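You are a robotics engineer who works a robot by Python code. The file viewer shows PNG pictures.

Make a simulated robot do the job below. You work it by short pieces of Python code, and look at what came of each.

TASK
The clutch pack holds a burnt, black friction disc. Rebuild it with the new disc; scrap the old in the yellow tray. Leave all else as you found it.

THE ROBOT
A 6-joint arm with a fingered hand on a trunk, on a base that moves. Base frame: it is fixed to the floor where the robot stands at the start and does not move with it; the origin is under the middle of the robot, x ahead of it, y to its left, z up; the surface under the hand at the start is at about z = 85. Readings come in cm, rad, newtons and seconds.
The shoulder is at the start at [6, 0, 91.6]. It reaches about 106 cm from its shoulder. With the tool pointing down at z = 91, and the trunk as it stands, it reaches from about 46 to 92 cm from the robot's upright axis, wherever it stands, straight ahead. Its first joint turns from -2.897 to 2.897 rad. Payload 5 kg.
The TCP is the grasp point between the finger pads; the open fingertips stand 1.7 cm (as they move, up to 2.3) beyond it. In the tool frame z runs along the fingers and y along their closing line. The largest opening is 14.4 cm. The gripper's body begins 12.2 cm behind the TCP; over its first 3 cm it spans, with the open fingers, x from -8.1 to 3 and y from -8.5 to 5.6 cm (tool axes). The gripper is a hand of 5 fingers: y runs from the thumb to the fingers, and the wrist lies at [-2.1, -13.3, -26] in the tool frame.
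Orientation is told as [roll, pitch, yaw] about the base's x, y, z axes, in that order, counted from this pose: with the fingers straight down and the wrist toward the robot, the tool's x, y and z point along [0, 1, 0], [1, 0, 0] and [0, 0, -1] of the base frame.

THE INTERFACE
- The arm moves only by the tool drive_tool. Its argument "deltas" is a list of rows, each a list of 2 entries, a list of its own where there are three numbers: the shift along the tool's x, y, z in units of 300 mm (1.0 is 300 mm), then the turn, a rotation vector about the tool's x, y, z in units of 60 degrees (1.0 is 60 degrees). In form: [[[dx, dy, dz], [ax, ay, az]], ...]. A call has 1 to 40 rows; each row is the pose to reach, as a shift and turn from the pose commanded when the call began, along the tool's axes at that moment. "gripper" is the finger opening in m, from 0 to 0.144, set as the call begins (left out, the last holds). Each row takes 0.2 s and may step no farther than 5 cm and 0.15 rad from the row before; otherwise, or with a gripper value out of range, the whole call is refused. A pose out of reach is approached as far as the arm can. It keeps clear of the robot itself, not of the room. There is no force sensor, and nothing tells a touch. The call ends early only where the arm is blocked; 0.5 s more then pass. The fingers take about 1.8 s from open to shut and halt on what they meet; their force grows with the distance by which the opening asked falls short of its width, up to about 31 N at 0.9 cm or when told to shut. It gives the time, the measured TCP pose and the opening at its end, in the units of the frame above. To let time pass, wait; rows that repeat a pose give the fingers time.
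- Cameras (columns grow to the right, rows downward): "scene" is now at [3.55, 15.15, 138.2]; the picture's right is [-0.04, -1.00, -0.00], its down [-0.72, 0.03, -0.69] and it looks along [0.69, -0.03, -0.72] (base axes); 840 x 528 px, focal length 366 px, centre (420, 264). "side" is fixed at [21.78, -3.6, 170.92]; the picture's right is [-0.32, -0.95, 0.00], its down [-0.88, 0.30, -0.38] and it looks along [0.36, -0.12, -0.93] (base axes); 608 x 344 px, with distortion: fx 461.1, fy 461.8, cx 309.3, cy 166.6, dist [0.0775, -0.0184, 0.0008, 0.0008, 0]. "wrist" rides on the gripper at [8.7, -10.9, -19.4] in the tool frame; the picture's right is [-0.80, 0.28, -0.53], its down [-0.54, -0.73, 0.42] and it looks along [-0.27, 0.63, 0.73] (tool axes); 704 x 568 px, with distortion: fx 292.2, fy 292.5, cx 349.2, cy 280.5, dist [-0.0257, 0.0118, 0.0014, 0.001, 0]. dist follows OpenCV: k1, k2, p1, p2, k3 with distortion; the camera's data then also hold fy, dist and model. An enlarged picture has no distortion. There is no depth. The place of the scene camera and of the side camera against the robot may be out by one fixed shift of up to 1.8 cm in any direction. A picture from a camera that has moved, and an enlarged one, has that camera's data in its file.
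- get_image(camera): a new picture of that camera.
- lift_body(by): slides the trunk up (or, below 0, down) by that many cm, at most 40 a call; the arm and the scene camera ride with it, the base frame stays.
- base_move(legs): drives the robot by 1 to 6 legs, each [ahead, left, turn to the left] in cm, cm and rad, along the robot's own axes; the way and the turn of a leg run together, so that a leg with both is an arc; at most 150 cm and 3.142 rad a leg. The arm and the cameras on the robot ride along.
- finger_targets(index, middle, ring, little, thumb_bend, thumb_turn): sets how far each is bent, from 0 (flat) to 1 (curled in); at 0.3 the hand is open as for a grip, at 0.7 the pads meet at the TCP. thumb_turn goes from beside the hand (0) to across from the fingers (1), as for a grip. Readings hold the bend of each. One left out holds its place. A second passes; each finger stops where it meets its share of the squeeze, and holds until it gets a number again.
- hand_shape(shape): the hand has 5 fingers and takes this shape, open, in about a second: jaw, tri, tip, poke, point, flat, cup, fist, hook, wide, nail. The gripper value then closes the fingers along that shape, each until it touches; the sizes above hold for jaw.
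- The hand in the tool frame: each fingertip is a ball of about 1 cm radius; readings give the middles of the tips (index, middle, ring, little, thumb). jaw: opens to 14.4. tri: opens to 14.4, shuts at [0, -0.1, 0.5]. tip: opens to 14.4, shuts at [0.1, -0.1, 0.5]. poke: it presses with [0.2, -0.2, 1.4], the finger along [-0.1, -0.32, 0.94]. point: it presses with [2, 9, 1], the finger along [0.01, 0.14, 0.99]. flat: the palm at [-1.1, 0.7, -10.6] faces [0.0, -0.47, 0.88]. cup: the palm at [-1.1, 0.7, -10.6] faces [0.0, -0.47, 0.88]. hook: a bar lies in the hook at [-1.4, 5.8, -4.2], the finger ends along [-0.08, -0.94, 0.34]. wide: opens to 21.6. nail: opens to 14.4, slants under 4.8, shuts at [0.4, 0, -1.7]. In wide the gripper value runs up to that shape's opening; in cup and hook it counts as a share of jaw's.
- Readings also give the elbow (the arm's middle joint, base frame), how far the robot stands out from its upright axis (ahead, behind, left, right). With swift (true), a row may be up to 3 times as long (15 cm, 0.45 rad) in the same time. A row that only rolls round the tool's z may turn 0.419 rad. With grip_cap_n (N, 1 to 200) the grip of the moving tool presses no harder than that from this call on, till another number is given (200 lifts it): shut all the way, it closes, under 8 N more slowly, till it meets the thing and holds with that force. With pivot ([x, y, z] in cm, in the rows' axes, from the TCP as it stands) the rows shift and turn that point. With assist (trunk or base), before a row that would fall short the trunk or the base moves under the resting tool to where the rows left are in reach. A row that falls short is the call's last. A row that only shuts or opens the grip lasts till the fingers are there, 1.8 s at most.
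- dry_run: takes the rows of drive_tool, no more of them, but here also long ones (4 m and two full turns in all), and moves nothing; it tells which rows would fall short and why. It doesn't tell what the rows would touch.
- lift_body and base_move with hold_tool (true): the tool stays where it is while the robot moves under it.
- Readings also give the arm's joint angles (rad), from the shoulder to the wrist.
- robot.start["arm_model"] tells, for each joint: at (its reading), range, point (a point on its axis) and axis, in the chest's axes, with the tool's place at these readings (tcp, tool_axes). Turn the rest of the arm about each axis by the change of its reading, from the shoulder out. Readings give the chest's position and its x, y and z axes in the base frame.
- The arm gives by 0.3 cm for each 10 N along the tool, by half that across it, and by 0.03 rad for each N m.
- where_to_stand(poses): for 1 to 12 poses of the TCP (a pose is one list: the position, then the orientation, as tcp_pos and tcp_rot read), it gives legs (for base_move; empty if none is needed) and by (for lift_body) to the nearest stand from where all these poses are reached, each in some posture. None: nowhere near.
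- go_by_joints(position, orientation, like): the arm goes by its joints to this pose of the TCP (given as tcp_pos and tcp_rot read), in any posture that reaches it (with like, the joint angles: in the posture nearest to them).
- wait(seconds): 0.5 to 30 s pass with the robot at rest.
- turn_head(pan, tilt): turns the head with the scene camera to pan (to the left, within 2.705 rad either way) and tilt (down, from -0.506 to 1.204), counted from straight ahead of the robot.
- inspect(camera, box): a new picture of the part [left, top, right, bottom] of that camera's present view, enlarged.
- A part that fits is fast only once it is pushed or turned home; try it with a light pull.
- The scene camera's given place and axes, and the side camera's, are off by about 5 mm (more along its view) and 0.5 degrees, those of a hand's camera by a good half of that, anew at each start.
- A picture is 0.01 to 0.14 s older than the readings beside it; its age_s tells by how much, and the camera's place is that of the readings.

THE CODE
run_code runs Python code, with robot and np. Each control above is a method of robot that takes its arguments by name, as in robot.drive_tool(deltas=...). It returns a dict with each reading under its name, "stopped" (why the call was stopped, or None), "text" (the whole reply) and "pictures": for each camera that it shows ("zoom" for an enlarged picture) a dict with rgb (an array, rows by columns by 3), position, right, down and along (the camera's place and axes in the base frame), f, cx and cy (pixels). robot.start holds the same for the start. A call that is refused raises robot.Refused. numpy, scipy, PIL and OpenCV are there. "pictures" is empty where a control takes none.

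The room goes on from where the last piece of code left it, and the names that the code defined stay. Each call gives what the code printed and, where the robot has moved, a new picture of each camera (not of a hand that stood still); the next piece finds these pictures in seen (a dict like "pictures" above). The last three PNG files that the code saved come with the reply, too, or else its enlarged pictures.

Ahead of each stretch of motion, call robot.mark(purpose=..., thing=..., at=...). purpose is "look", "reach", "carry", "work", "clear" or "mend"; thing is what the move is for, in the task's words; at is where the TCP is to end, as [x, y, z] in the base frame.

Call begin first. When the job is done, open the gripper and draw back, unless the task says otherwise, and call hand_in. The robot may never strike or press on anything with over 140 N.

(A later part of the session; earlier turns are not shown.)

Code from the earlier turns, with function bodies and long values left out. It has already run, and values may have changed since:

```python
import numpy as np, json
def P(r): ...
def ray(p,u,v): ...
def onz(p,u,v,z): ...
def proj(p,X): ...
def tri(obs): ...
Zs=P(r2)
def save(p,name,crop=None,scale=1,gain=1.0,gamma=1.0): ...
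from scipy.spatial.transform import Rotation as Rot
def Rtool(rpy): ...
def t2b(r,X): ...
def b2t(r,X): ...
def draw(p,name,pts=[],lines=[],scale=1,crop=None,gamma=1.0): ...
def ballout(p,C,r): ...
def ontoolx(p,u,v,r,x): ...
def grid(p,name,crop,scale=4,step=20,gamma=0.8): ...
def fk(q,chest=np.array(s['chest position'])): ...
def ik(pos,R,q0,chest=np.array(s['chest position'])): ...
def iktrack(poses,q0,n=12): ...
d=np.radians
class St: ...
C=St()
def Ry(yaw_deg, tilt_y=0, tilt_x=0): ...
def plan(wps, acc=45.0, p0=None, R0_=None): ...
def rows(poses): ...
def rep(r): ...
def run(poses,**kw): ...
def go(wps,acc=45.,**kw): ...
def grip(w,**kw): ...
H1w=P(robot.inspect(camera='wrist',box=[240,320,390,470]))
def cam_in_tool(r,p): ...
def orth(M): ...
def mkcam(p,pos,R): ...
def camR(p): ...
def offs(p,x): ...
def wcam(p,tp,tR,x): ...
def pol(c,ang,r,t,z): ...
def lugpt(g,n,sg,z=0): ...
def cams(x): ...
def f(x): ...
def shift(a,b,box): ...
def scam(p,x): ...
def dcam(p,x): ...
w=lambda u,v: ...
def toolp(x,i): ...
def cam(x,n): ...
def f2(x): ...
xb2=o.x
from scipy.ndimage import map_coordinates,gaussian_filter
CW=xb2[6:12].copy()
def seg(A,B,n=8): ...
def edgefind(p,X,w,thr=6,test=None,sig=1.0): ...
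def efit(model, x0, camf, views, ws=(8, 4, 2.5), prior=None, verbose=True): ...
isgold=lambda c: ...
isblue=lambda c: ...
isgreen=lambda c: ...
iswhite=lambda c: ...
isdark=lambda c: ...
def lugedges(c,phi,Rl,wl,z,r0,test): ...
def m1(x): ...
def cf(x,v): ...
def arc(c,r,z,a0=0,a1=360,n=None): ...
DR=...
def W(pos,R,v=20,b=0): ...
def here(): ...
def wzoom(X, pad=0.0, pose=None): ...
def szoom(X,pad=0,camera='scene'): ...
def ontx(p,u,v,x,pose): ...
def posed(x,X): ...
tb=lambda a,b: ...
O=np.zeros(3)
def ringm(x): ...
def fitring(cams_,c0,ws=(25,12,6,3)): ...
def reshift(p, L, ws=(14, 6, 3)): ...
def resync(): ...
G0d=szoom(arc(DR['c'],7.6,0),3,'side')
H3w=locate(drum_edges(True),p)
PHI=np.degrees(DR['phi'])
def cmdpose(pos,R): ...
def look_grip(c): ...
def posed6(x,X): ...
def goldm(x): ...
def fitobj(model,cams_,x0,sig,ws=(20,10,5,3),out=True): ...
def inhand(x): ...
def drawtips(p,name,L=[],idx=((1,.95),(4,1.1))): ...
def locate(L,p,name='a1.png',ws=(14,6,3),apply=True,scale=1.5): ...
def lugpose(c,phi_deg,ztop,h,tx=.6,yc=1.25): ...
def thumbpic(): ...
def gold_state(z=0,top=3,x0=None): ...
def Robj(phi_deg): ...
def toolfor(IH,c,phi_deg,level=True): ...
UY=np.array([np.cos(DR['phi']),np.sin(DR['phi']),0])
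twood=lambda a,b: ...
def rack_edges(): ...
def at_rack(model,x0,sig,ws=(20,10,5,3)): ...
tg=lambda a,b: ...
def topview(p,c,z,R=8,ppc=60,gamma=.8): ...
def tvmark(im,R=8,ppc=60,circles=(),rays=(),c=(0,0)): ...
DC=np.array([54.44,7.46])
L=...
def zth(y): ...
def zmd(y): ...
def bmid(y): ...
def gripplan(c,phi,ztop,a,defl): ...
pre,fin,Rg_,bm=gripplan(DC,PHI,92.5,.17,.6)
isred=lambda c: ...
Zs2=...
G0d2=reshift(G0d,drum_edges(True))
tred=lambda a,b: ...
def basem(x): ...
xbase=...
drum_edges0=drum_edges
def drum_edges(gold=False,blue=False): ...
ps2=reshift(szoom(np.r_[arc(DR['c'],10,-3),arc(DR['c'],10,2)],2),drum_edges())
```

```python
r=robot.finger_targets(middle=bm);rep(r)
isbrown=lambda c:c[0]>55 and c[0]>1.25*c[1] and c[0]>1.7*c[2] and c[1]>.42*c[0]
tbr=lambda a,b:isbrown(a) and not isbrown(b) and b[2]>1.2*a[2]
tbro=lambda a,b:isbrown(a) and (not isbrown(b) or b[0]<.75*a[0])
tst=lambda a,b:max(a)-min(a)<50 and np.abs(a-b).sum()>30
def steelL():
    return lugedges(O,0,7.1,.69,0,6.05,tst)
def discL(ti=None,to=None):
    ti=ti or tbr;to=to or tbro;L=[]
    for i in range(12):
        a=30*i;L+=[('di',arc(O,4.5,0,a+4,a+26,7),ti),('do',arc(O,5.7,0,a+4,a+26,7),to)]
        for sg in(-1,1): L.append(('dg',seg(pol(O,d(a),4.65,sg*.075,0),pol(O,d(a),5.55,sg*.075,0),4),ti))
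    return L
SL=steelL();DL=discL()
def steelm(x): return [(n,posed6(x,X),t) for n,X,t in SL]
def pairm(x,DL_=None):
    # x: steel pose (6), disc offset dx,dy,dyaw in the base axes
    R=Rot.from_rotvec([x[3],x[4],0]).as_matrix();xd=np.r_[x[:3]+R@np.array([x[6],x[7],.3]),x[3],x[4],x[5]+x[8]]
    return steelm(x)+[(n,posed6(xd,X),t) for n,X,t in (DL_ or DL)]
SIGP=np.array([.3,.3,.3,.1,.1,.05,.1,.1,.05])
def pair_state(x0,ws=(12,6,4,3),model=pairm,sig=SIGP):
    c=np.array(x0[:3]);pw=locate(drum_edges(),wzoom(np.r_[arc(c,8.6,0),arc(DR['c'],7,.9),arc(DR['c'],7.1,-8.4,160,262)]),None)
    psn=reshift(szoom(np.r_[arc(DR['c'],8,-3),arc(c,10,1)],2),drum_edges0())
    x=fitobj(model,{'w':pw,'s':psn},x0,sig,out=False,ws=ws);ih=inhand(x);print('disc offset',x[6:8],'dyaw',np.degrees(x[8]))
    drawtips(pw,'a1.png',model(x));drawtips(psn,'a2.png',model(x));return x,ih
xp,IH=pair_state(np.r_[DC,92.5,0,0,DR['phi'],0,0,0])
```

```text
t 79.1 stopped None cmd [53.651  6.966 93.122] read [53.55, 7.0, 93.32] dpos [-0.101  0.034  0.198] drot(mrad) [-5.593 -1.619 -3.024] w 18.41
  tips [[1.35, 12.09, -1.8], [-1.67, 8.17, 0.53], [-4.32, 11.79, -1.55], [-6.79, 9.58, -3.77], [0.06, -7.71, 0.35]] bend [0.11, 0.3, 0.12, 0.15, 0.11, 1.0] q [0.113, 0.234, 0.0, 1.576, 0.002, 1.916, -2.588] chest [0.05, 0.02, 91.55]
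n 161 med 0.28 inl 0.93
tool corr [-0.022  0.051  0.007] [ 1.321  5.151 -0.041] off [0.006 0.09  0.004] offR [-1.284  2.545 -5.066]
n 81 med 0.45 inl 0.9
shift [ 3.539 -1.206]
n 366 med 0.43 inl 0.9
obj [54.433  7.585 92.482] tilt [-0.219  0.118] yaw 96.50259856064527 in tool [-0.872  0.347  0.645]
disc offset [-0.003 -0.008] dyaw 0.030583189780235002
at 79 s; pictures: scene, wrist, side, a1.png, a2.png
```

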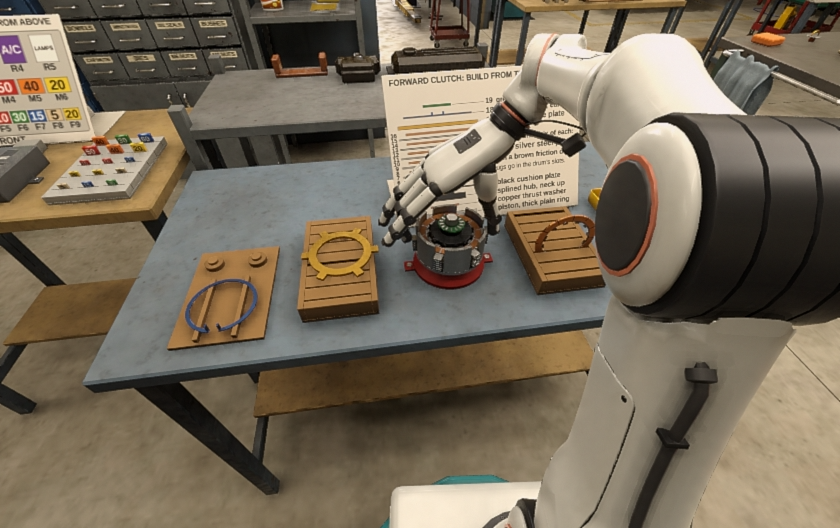

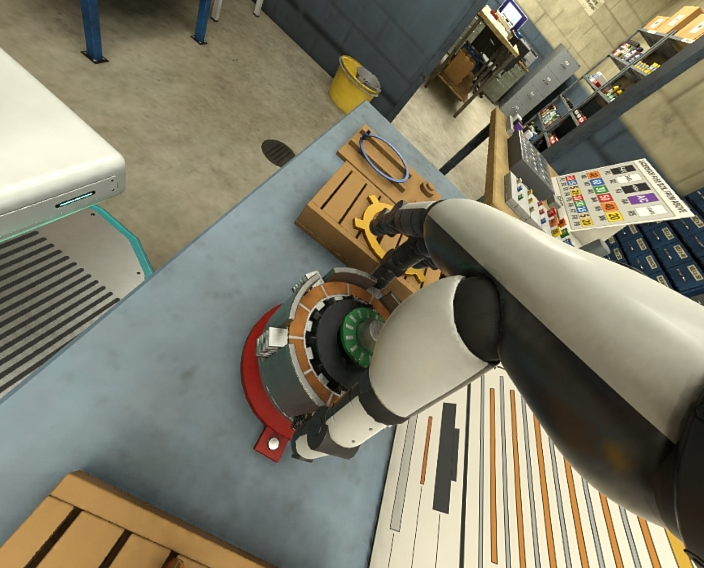

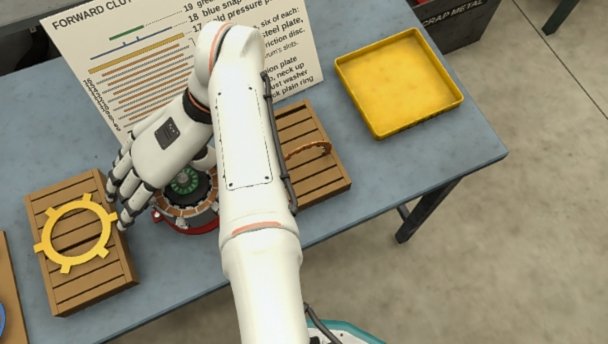

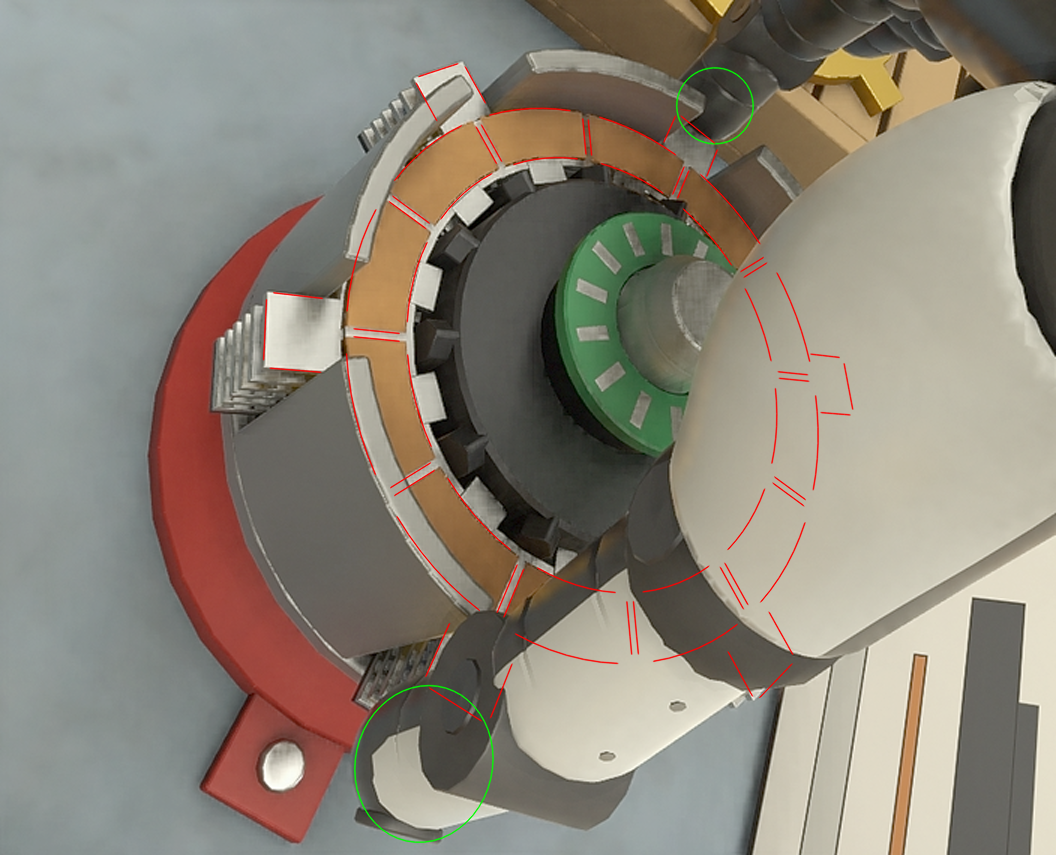

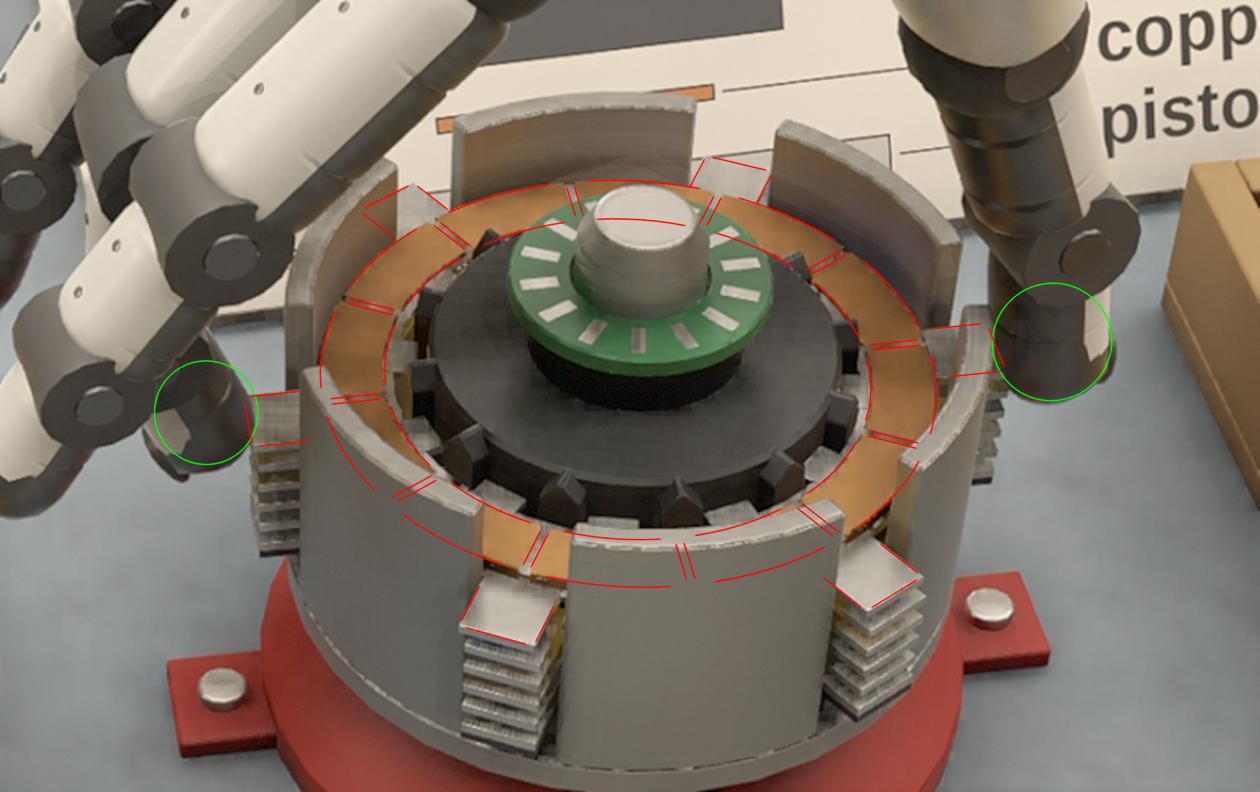

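```python
r=robot.finger_targets(middle=bm+0.012);rep(r)
xp,IH=pair_state(xp)
```

```text
t 80.0 stopped None cmd [53.651  6.966 93.122] read [53.48, 7.21, 93.4] dpos [-0.171  0.244  0.278] drot(mrad) [ 2.994  1.254 -0.007] w 18.63
  tips [[1.35, 12.09, -1.8], [-1.58, 7.41, 0.44], [-4.32, 11.79, -1.55], [-6.79, 9.58, -3.77], [0.07, -7.96, 0.27]] bend [0.11, 0.34, 0.12, 0.15, 0.1, 1.0] q [0.112, 0.234, 0.0, 1.576, 0.005, 1.92, -2.592] chest [0.04, 0.05, 91.56]
n 164 med 0.34 inl 0.92
tool corr [-0.06   0.213  0.127] [ 0.276  2.896 -0.031] off [-0.053  0.304  0.131] offR [ 6.269  3.148 -2.043]
n 84 med 0.48 inl 0.93
shift [ 4.337 -1.323]
n 347 med 0.42 inl 0.93
obj [54.471  7.378 92.483] tilt [-0.121  0.129] yaw 96.59902094921378 in tool [-0.881 -0.096  0.763]
disc offset [-0.002 -0.006] dyaw 0.004178473229718124
at 80 s; pictures: scene, wrist, side, a1.png, a2.png
```

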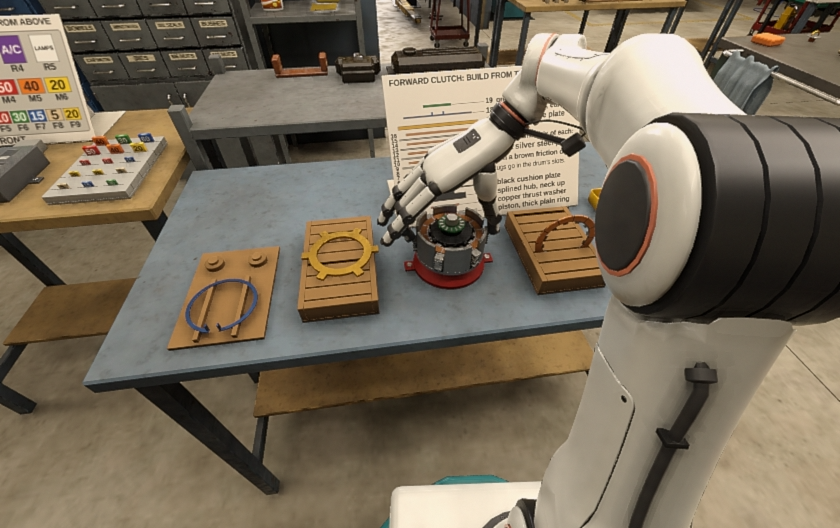

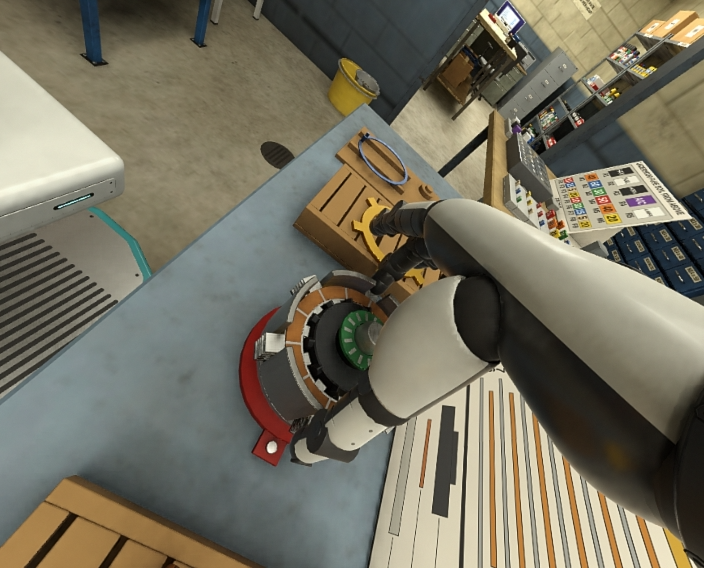

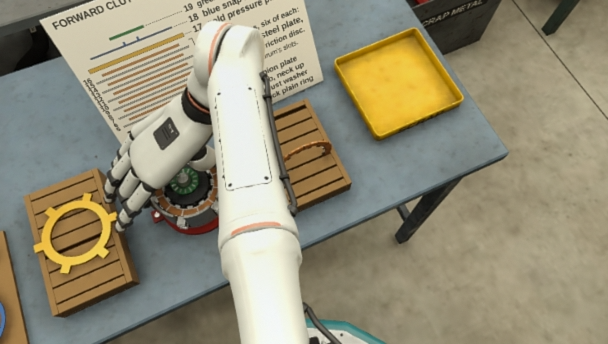

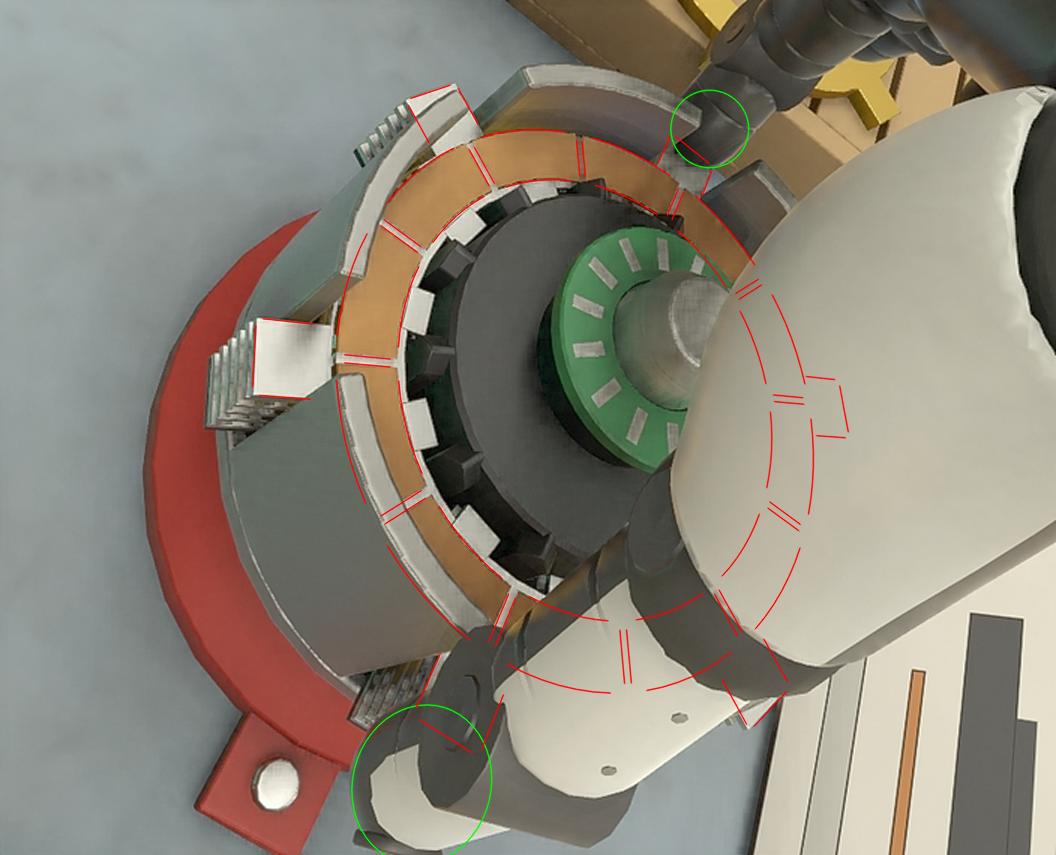

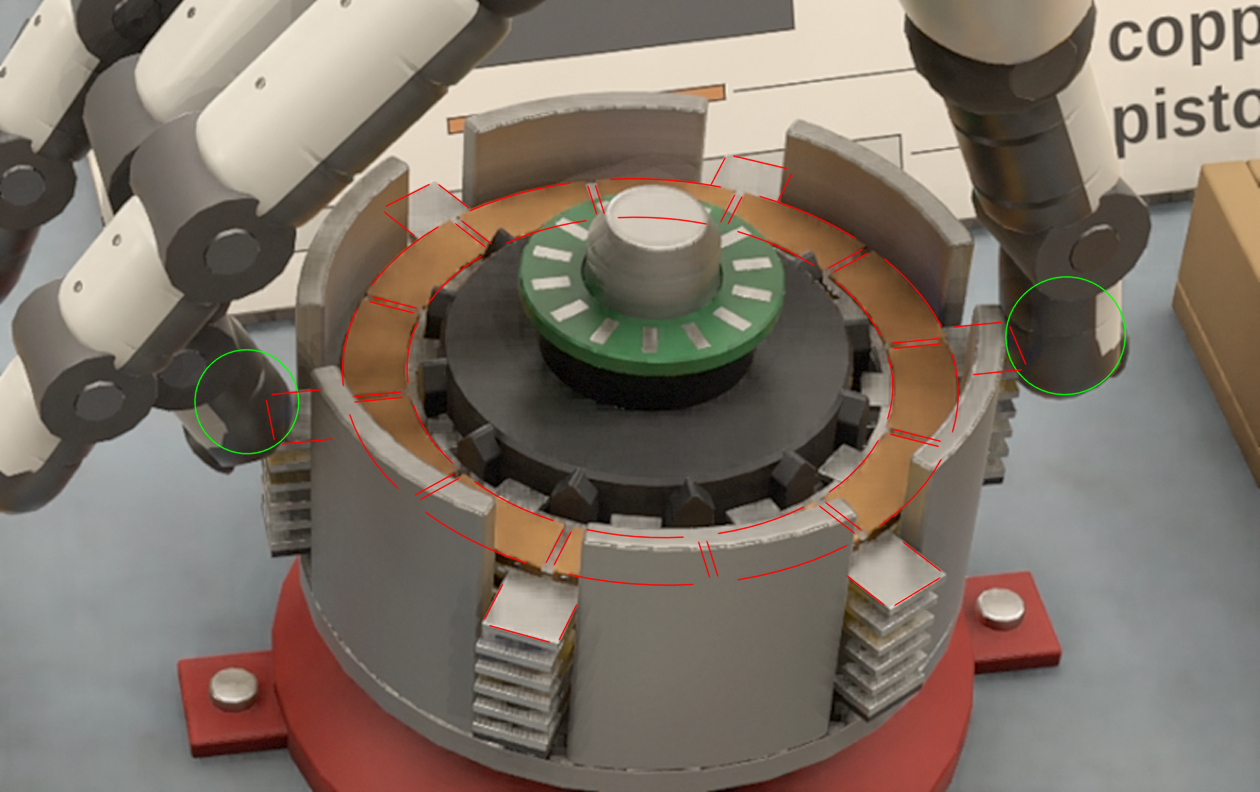

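```python
robot.mark(purpose='carry',thing='top steel plate with its friction disc',at=[52.8,27.7,90.4])
tp,tR=here()
r=go([W(tp+.27*UY+[0,0,.0],tR,2,.1),W(tp+.27*UY+[0,0,1.1],tR,2.5)],acc=15)
xp,IH=pair_state(xp+[0,.08,.9,0,0,0,0,0,0],ws=(20,10,5,3))
```

```text
t 81.3 stopped None cmd [53.619  7.234 94.222] read [53.55, 7.4, 94.25] dpos [-0.069  0.166  0.028] drot(mrad) [-0.704 -0.569 -2.025] w 18.2
  tips [[1.35, 12.09, -1.8], [-1.54, 7.9, 0.49], [-4.32, 11.79, -1.55], [-6.79, 9.58, -3.77], [0.06, -7.58, 0.35]] bend [0.11, 0.32, 0.12, 0.15, 0.13, 1.0] q [0.108, 0.227, 0.0, 1.562, -0.007, 1.941, -2.585] chest [0.05, 0.02, 91.55]
n 180 med 0.28 inl 0.91
tool corr [-0.017 -0.168 -0.194] [-0.498  4.833 -0.008] off [-0.07   0.135 -0.064] offR [ 1.788  3.266 -4.04 ]
n 74 med 0.49 inl 0.96
shift [ 2.843 -1.505]
n 362 med 0.44 inl 0.9
obj [54.447  7.465 92.486] tilt [-0.2    0.175] yaw 96.54863675380216 in tool [-0.909 -0.126  1.665]
disc offset [-0.002 -0.019] dyaw -0.06842966390932116
at 81 s; pictures: scene, wrist, side, a1.png, a2.png
```

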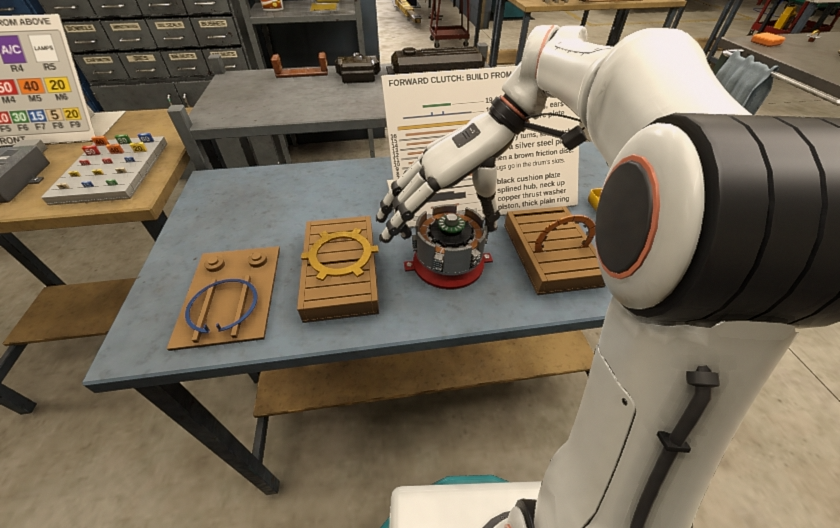

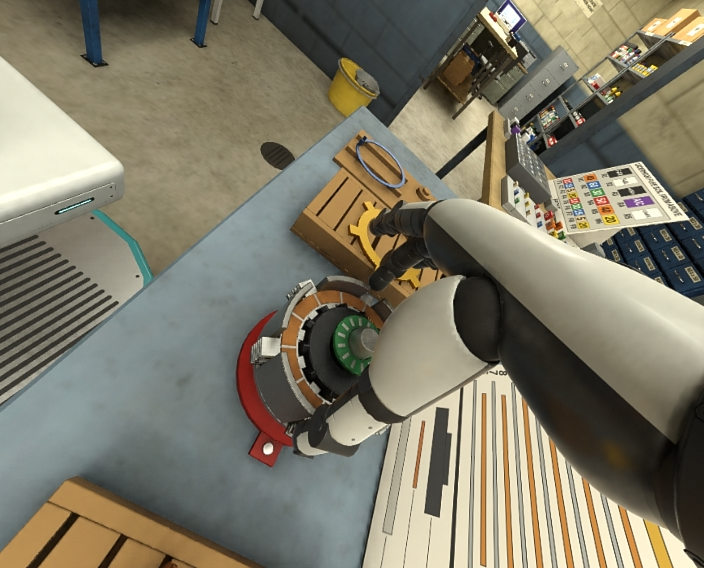

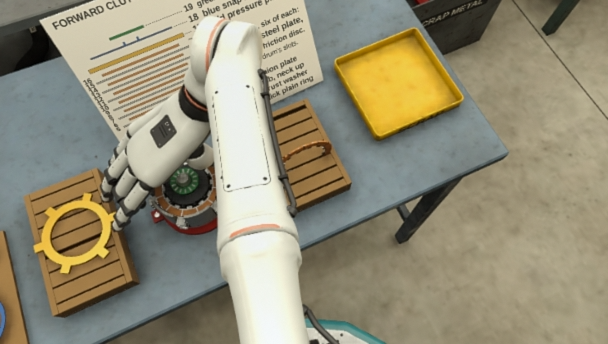

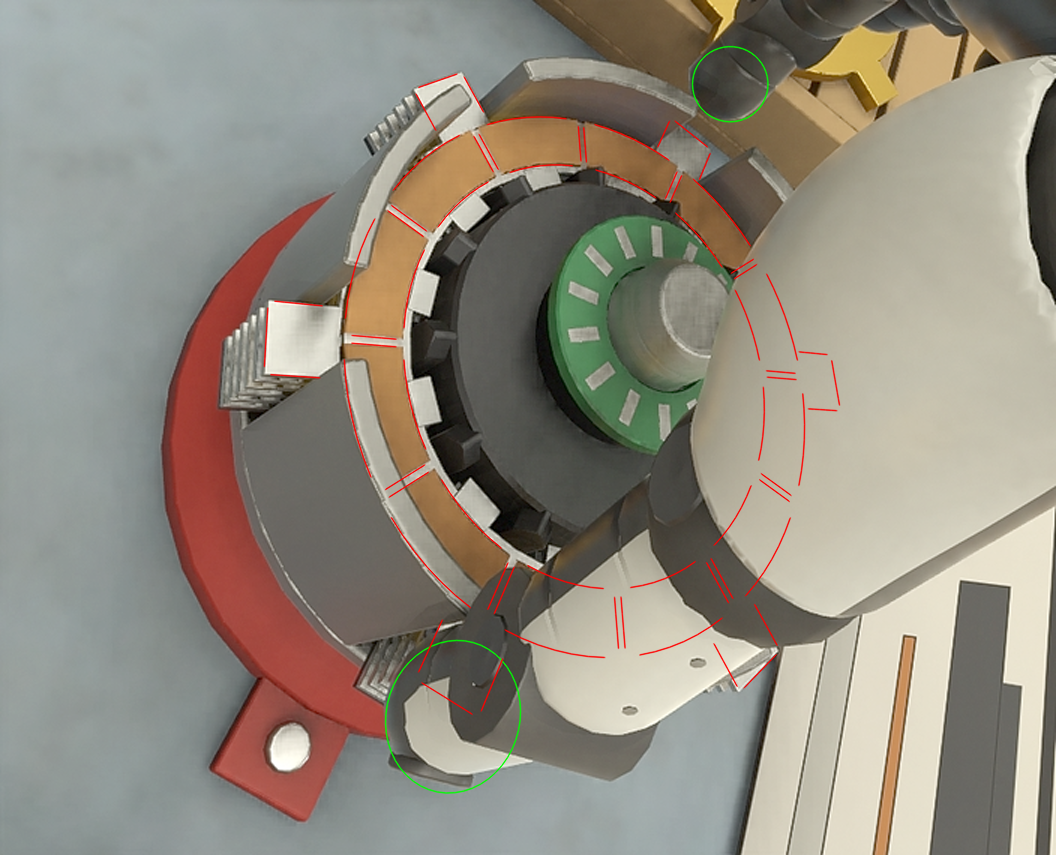

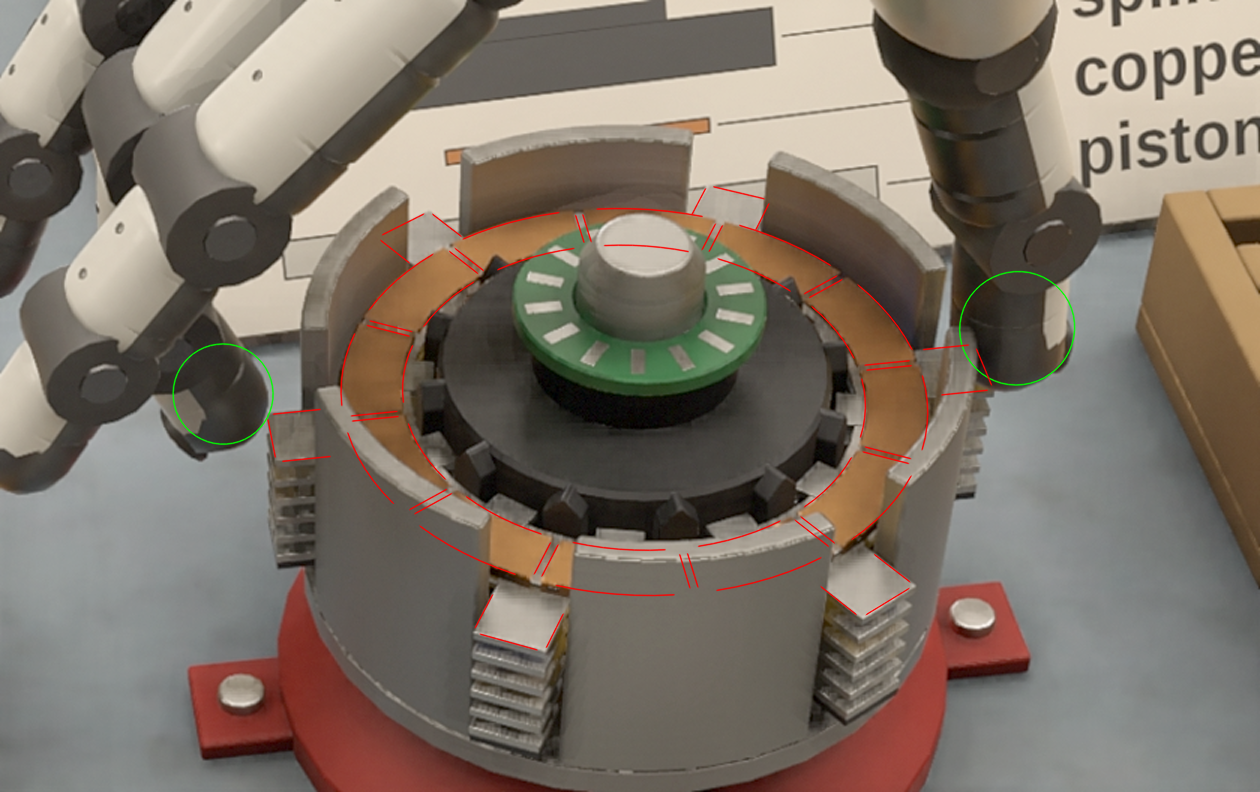

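```python
robot.mark(purpose='mend',thing='top steel plate with its friction disc',at=[53.7,7.0,92.9])
r=robot.finger_targets(middle=0.235);rep(r)
def gripplan(c,phi,ztop,am=0.0,at=-.03,defl=.27,gap=.55):
    ft=C.last['fingertips'][4];yt=ft[1];yc=yt+8.17-defl;ym=yc+7.73
    zt=ft[2]*.5+.5*zth(yt)+zth(yt-defl)-zth(yt)+at;zm=min(zmd(ym),.55)+am
    tx=-np.degrees((zm-zt)/16);h=(zm+zt)/2
    print('yt %.2f yc %.2f ym %.2f b %.3f tx %.2f h %.2f'%(yt,yc,ym,bmid(ym),tx,h))
    pre,R=lugpose(c,phi,ztop,h,tx=tx,yc=yt+8.33+gap);fin,_=lugpose(c,phi,ztop,h,tx=tx,yc=yc)
    return pre,fin,R,float(bmid(ym))
C.off=np.array([0,.12,.06]);resync()
pre,fin,Rg_,bm=gripplan(DC,PHI,92.5)
r=go([W(pre+[0,0,1.0],Rg_,6,.5),W(pre,Rg_,6,.4),W(fin,Rg_,4)],acc=30,grip_cap_n=8)
pw=locate(drum_edges(),wzoom(np.r_[arc(DR['c'],8.6,-1),arc(DR['c'],7.1,-8.4,160,262)]),None);print('true',here()[0],'want',fin)
```

```text
t 82.2 stopped None cmd [53.619  7.234 94.222] read [53.55, 7.41, 94.26] dpos [-0.069  0.176  0.038] drot(mrad) [-0.704 -0.569 -2.025] w 18.21
  tips [[1.35, 12.09, -1.8], [-1.63, 9.92, 0.35], [-4.32, 11.79, -1.55], [-6.79, 9.58, -3.77], [0.06, -7.58, 0.35]] bend [0.11, 0.23, 0.12, 0.15, 0.14, 1.0] q [0.108, 0.227, 0.0, 1.56, -0.007, 1.941, -2.585] chest [0.05, 0.03, 91.56]
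yt -7.58 yc 0.32 ym 8.05 b 0.311 tx -0.93 h 0.42
t 83.5 stopped None cmd [53.696  6.852 92.86 ] read [53.66, 6.92, 93.05] dpos [-0.036  0.068  0.19 ] drot(mrad) [-0.753  1.863 -6.833] w 18.34
  tips [[1.36, 12.12, -1.87], [-1.63, 9.92, 0.35], [-4.32, 11.79, -1.55], [-6.79, 9.58, -3.77], [0.06, -7.58, 0.35]] bend [0.1, 0.23, 0.12, 0.14, 0.14, 1.0] q [0.113, 0.237, 0.0, 1.578, 0.003, 1.911, -2.592] chest [0.05, 0.02, 91.56]
n 163 med 0.23 inl 0.93
tool corr [ 0.032 -0.011 -0.051] [ 0.474  4.187 -0.037] off [0.032 0.109 0.009] offR [ 2.708  5.063 -8.872]
true [53.728  6.961 92.869] want [53.696  6.972 92.92 ]
at 83 s; pictures: scene, wrist, side, 212_zoom.png
```

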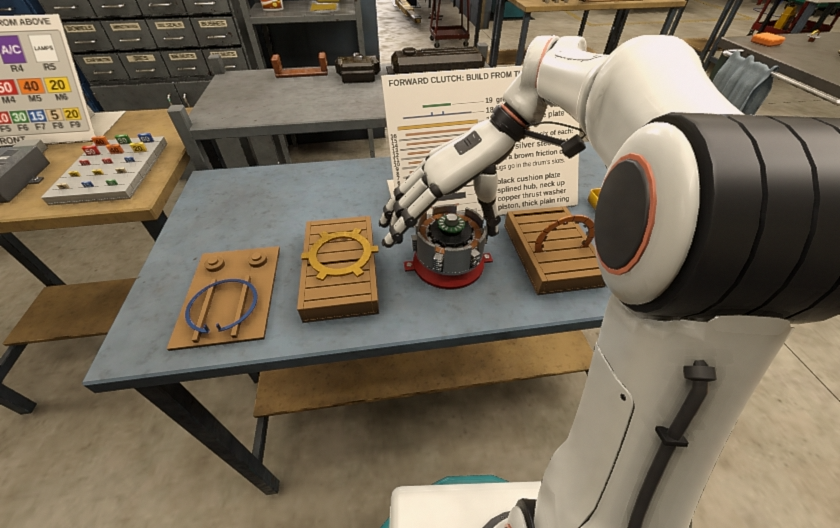

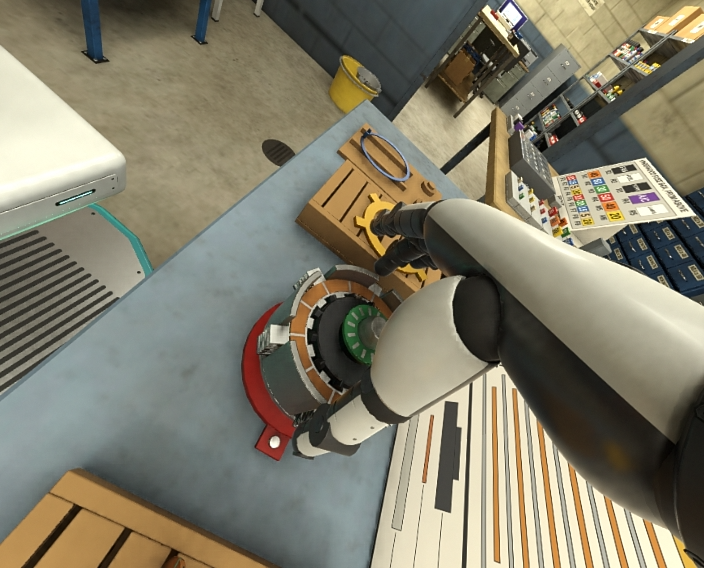

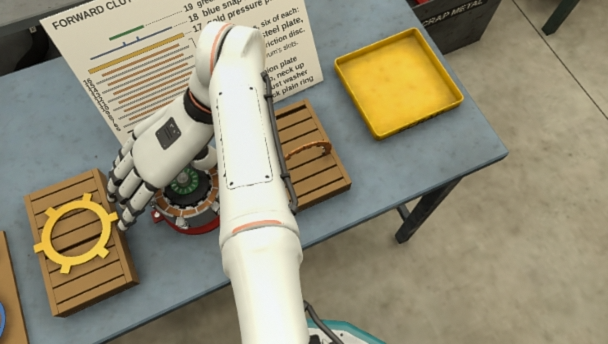

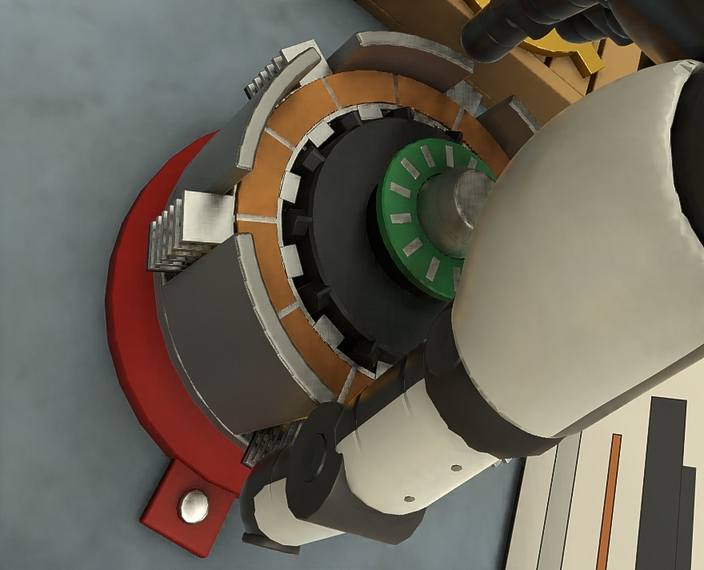

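```python
r=robot.finger_targets(middle=bm+0.02);rep(r)
xp,IH=pair_state(np.r_[DC,92.5,0,0,DR['phi'],0,0,0])
def contact(IH,lug=7.1):
    for nm,i,sg in(('mid',1,1),('thumb',4,-1)):
        q=IH[1].T@(np.array(C.last['fingertips'][i])-IH[0]);print(nm,'from lug end %.2f lateral %.2f above top %.2f'%(sg*q[0]-lug,q[1],q[2]))
contact(IH)
```

```text
t 84.8 stopped None cmd [53.696  6.852 92.86 ] read [53.67, 6.97, 93.08] dpos [-0.026  0.118  0.22 ] drot(mrad) [ 1.202  2.287 -6.831] w 17.67
  tips [[1.33, 11.54, -1.56], [-1.56, 8.2, 0.62], [-4.32, 11.79, -1.55], [-6.92, 9.55, -3.74], [0.02, -7.6, 0.49]] bend [0.14, 0.3, 0.12, 0.14, 0.12, 1.0] q [0.115, 0.239, 0.0, 1.578, 0.003, 1.913, -2.592] chest [0.05, 0.03, 91.56]
n 158 med 0.28 inl 0.92
tool corr [0.002 0.055 0.033] [ 0.287  4.625 -0.024] off [0.034 0.164 0.042] offR [ 4.474  5.922 -8.861]
n 82 med 0.44 inl 0.93
shift [ 3.889 -1.338]
n 358 med 0.45 inl 0.91
obj [54.435  7.546 92.481] tilt [-0.155  0.147] yaw 96.44614729356847 in tool [-0.801  0.365  0.423]
disc offset [-0.005 -0.006] dyaw -0.0006208071984604626
mid from lug end 0.77 lateral -0.01 above top -0.03
thumb from lug end 0.90 lateral 0.06 above top -0.24
at 85 s; pictures: scene, wrist, side, a1.png, a2.png
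```

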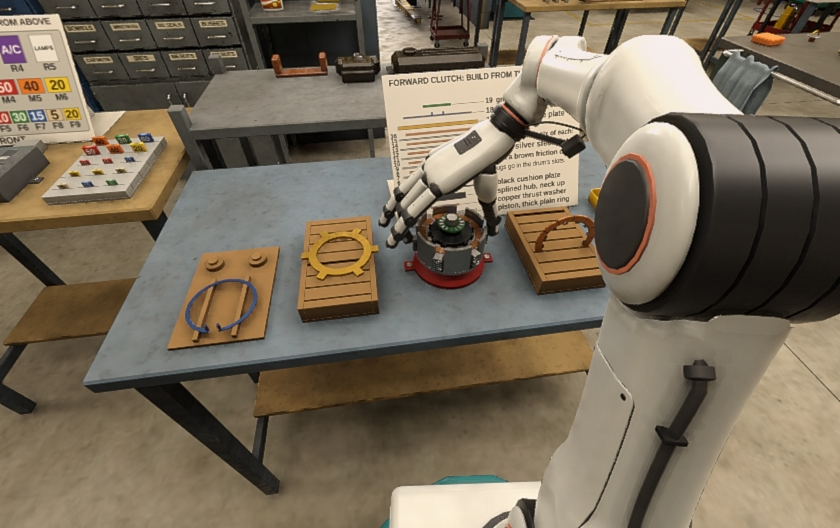

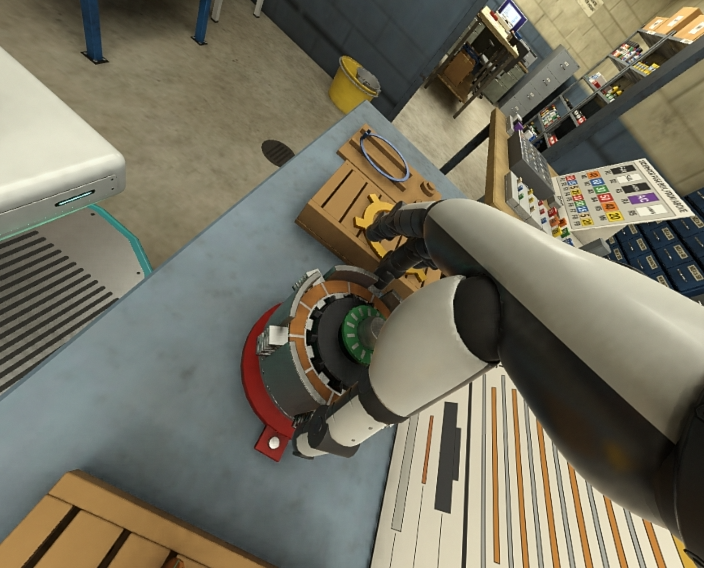

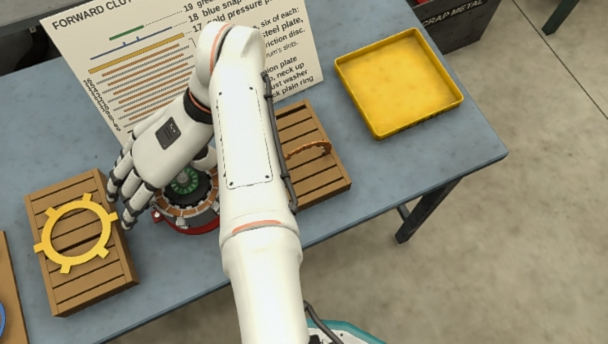

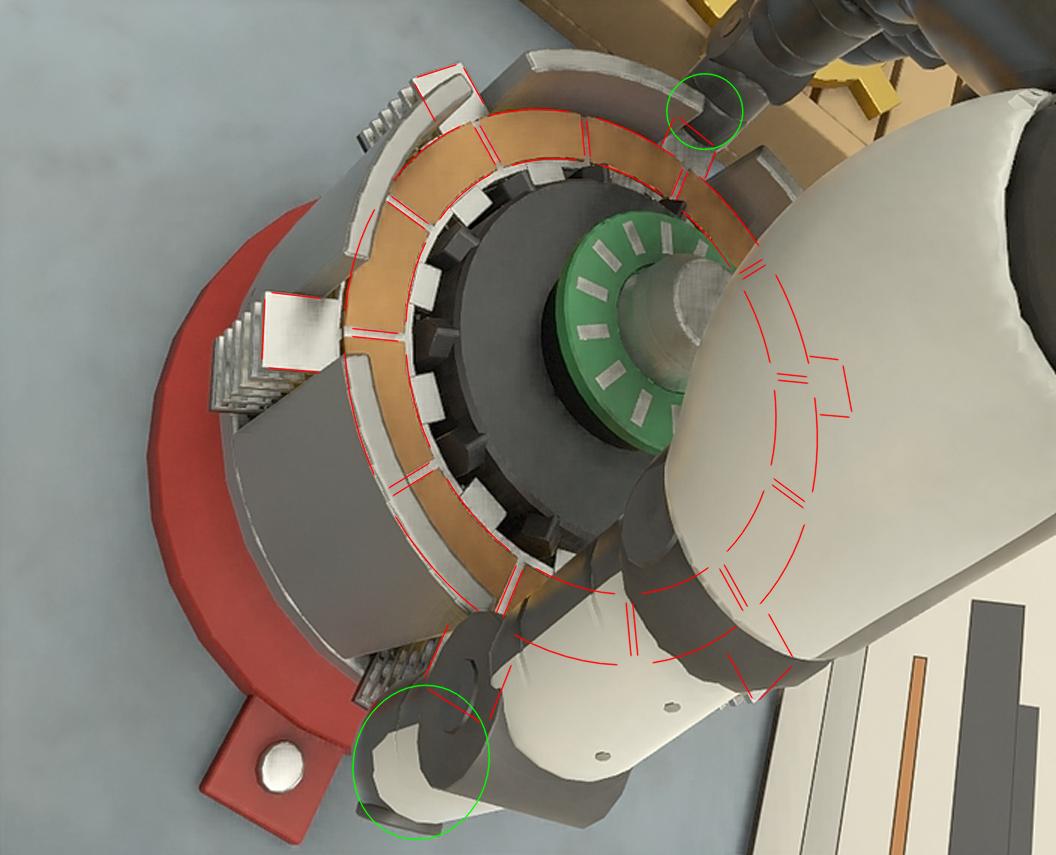

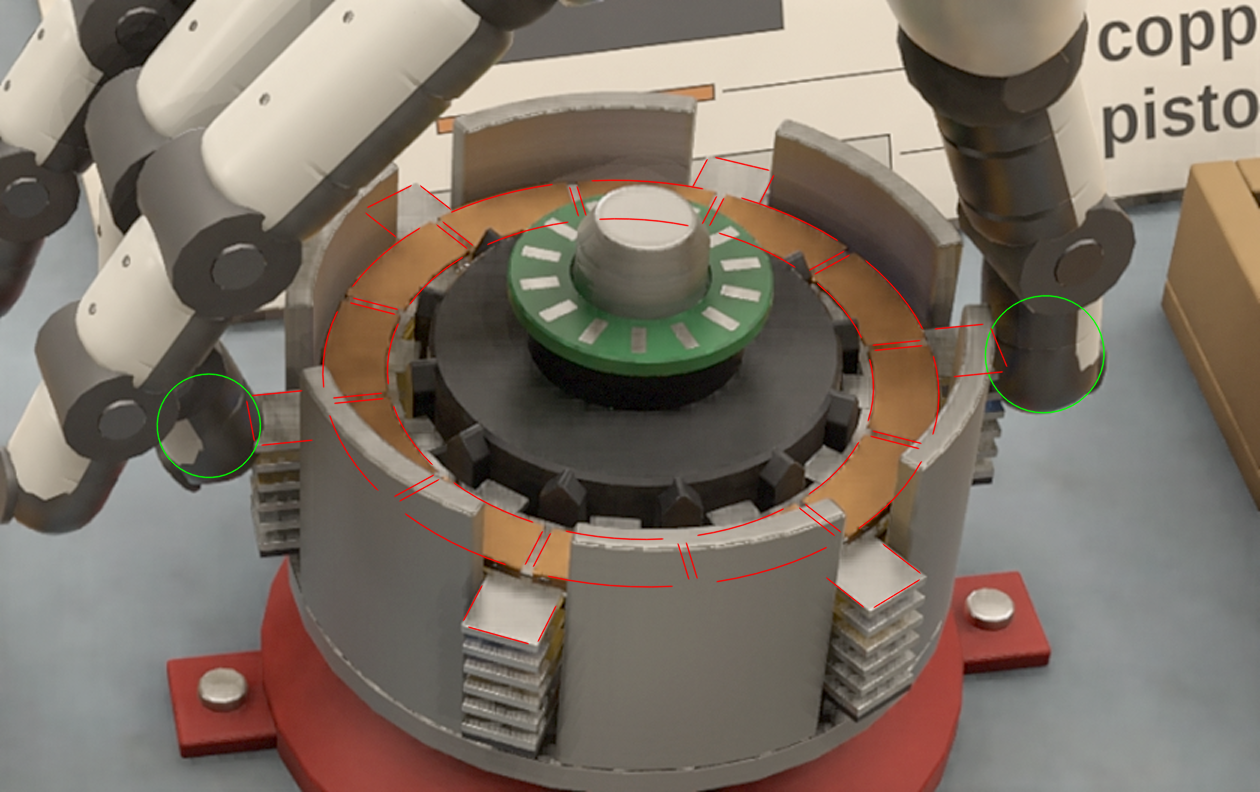

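```python
r=robot.wait(seconds=0.6);rep(r)
xp,IH=pair_state(xp);contact(IH)
tp,tR=here();pz=wcam(wzoom(pol(DR['c'],DR['phi']+2*np.pi/3,7,0,-2)[None],22),tp,tR,CW);draw(pz,'a3.png',lines=[(X,(255,0,0)) for _,X,_ in L],scale=1.5,gamma=.8)
```

```text
t 85.5 stopped None cmd [53.696  6.852 92.86 ] read [53.58, 7.07, 93.15] dpos [-0.116  0.218  0.29 ] drot(mrad) [ 2.39   1.524 -4.846] w 18.0
  tips [[1.43, 11.9, -1.66], [-1.58, 7.82, 0.63], [-4.32, 11.79, -1.55], [-6.92, 9.55, -3.74], [0.08, -7.51, 0.34]] bend [0.12, 0.31, 0.12, 0.14, 0.12, 1.0] q [0.115, 0.239, 0.0, 1.578, 0.003, 1.913, -2.592] chest [0.05, 0.03, 91.56]
n 175 med 0.27 inl 0.94
tool corr [ 0.001  0.005 -0.   ] [-0.354  5.28  -0.022] off [0.035 0.169 0.041] offR [ 5.021  5.809 -6.879]
n 74 med 0.44 inl 0.89
shift [ 4.047 -1.273]
n 357 med 0.41 inl 0.92
obj [54.443  7.526 92.483] tilt [-0.121  0.118] yaw 96.48913119419377 in tool [-0.804  0.337  0.421]
disc offset [-0.005 -0.005] dyaw 0.043785882819819724
mid from lug end 0.43 lateral -0.05 above top -0.05
thumb from lug end 0.80 lateral 0.12 above top -0.09
at 85 s; pictures: scene, wrist, side, a1.png, a2.png, a3.png
```

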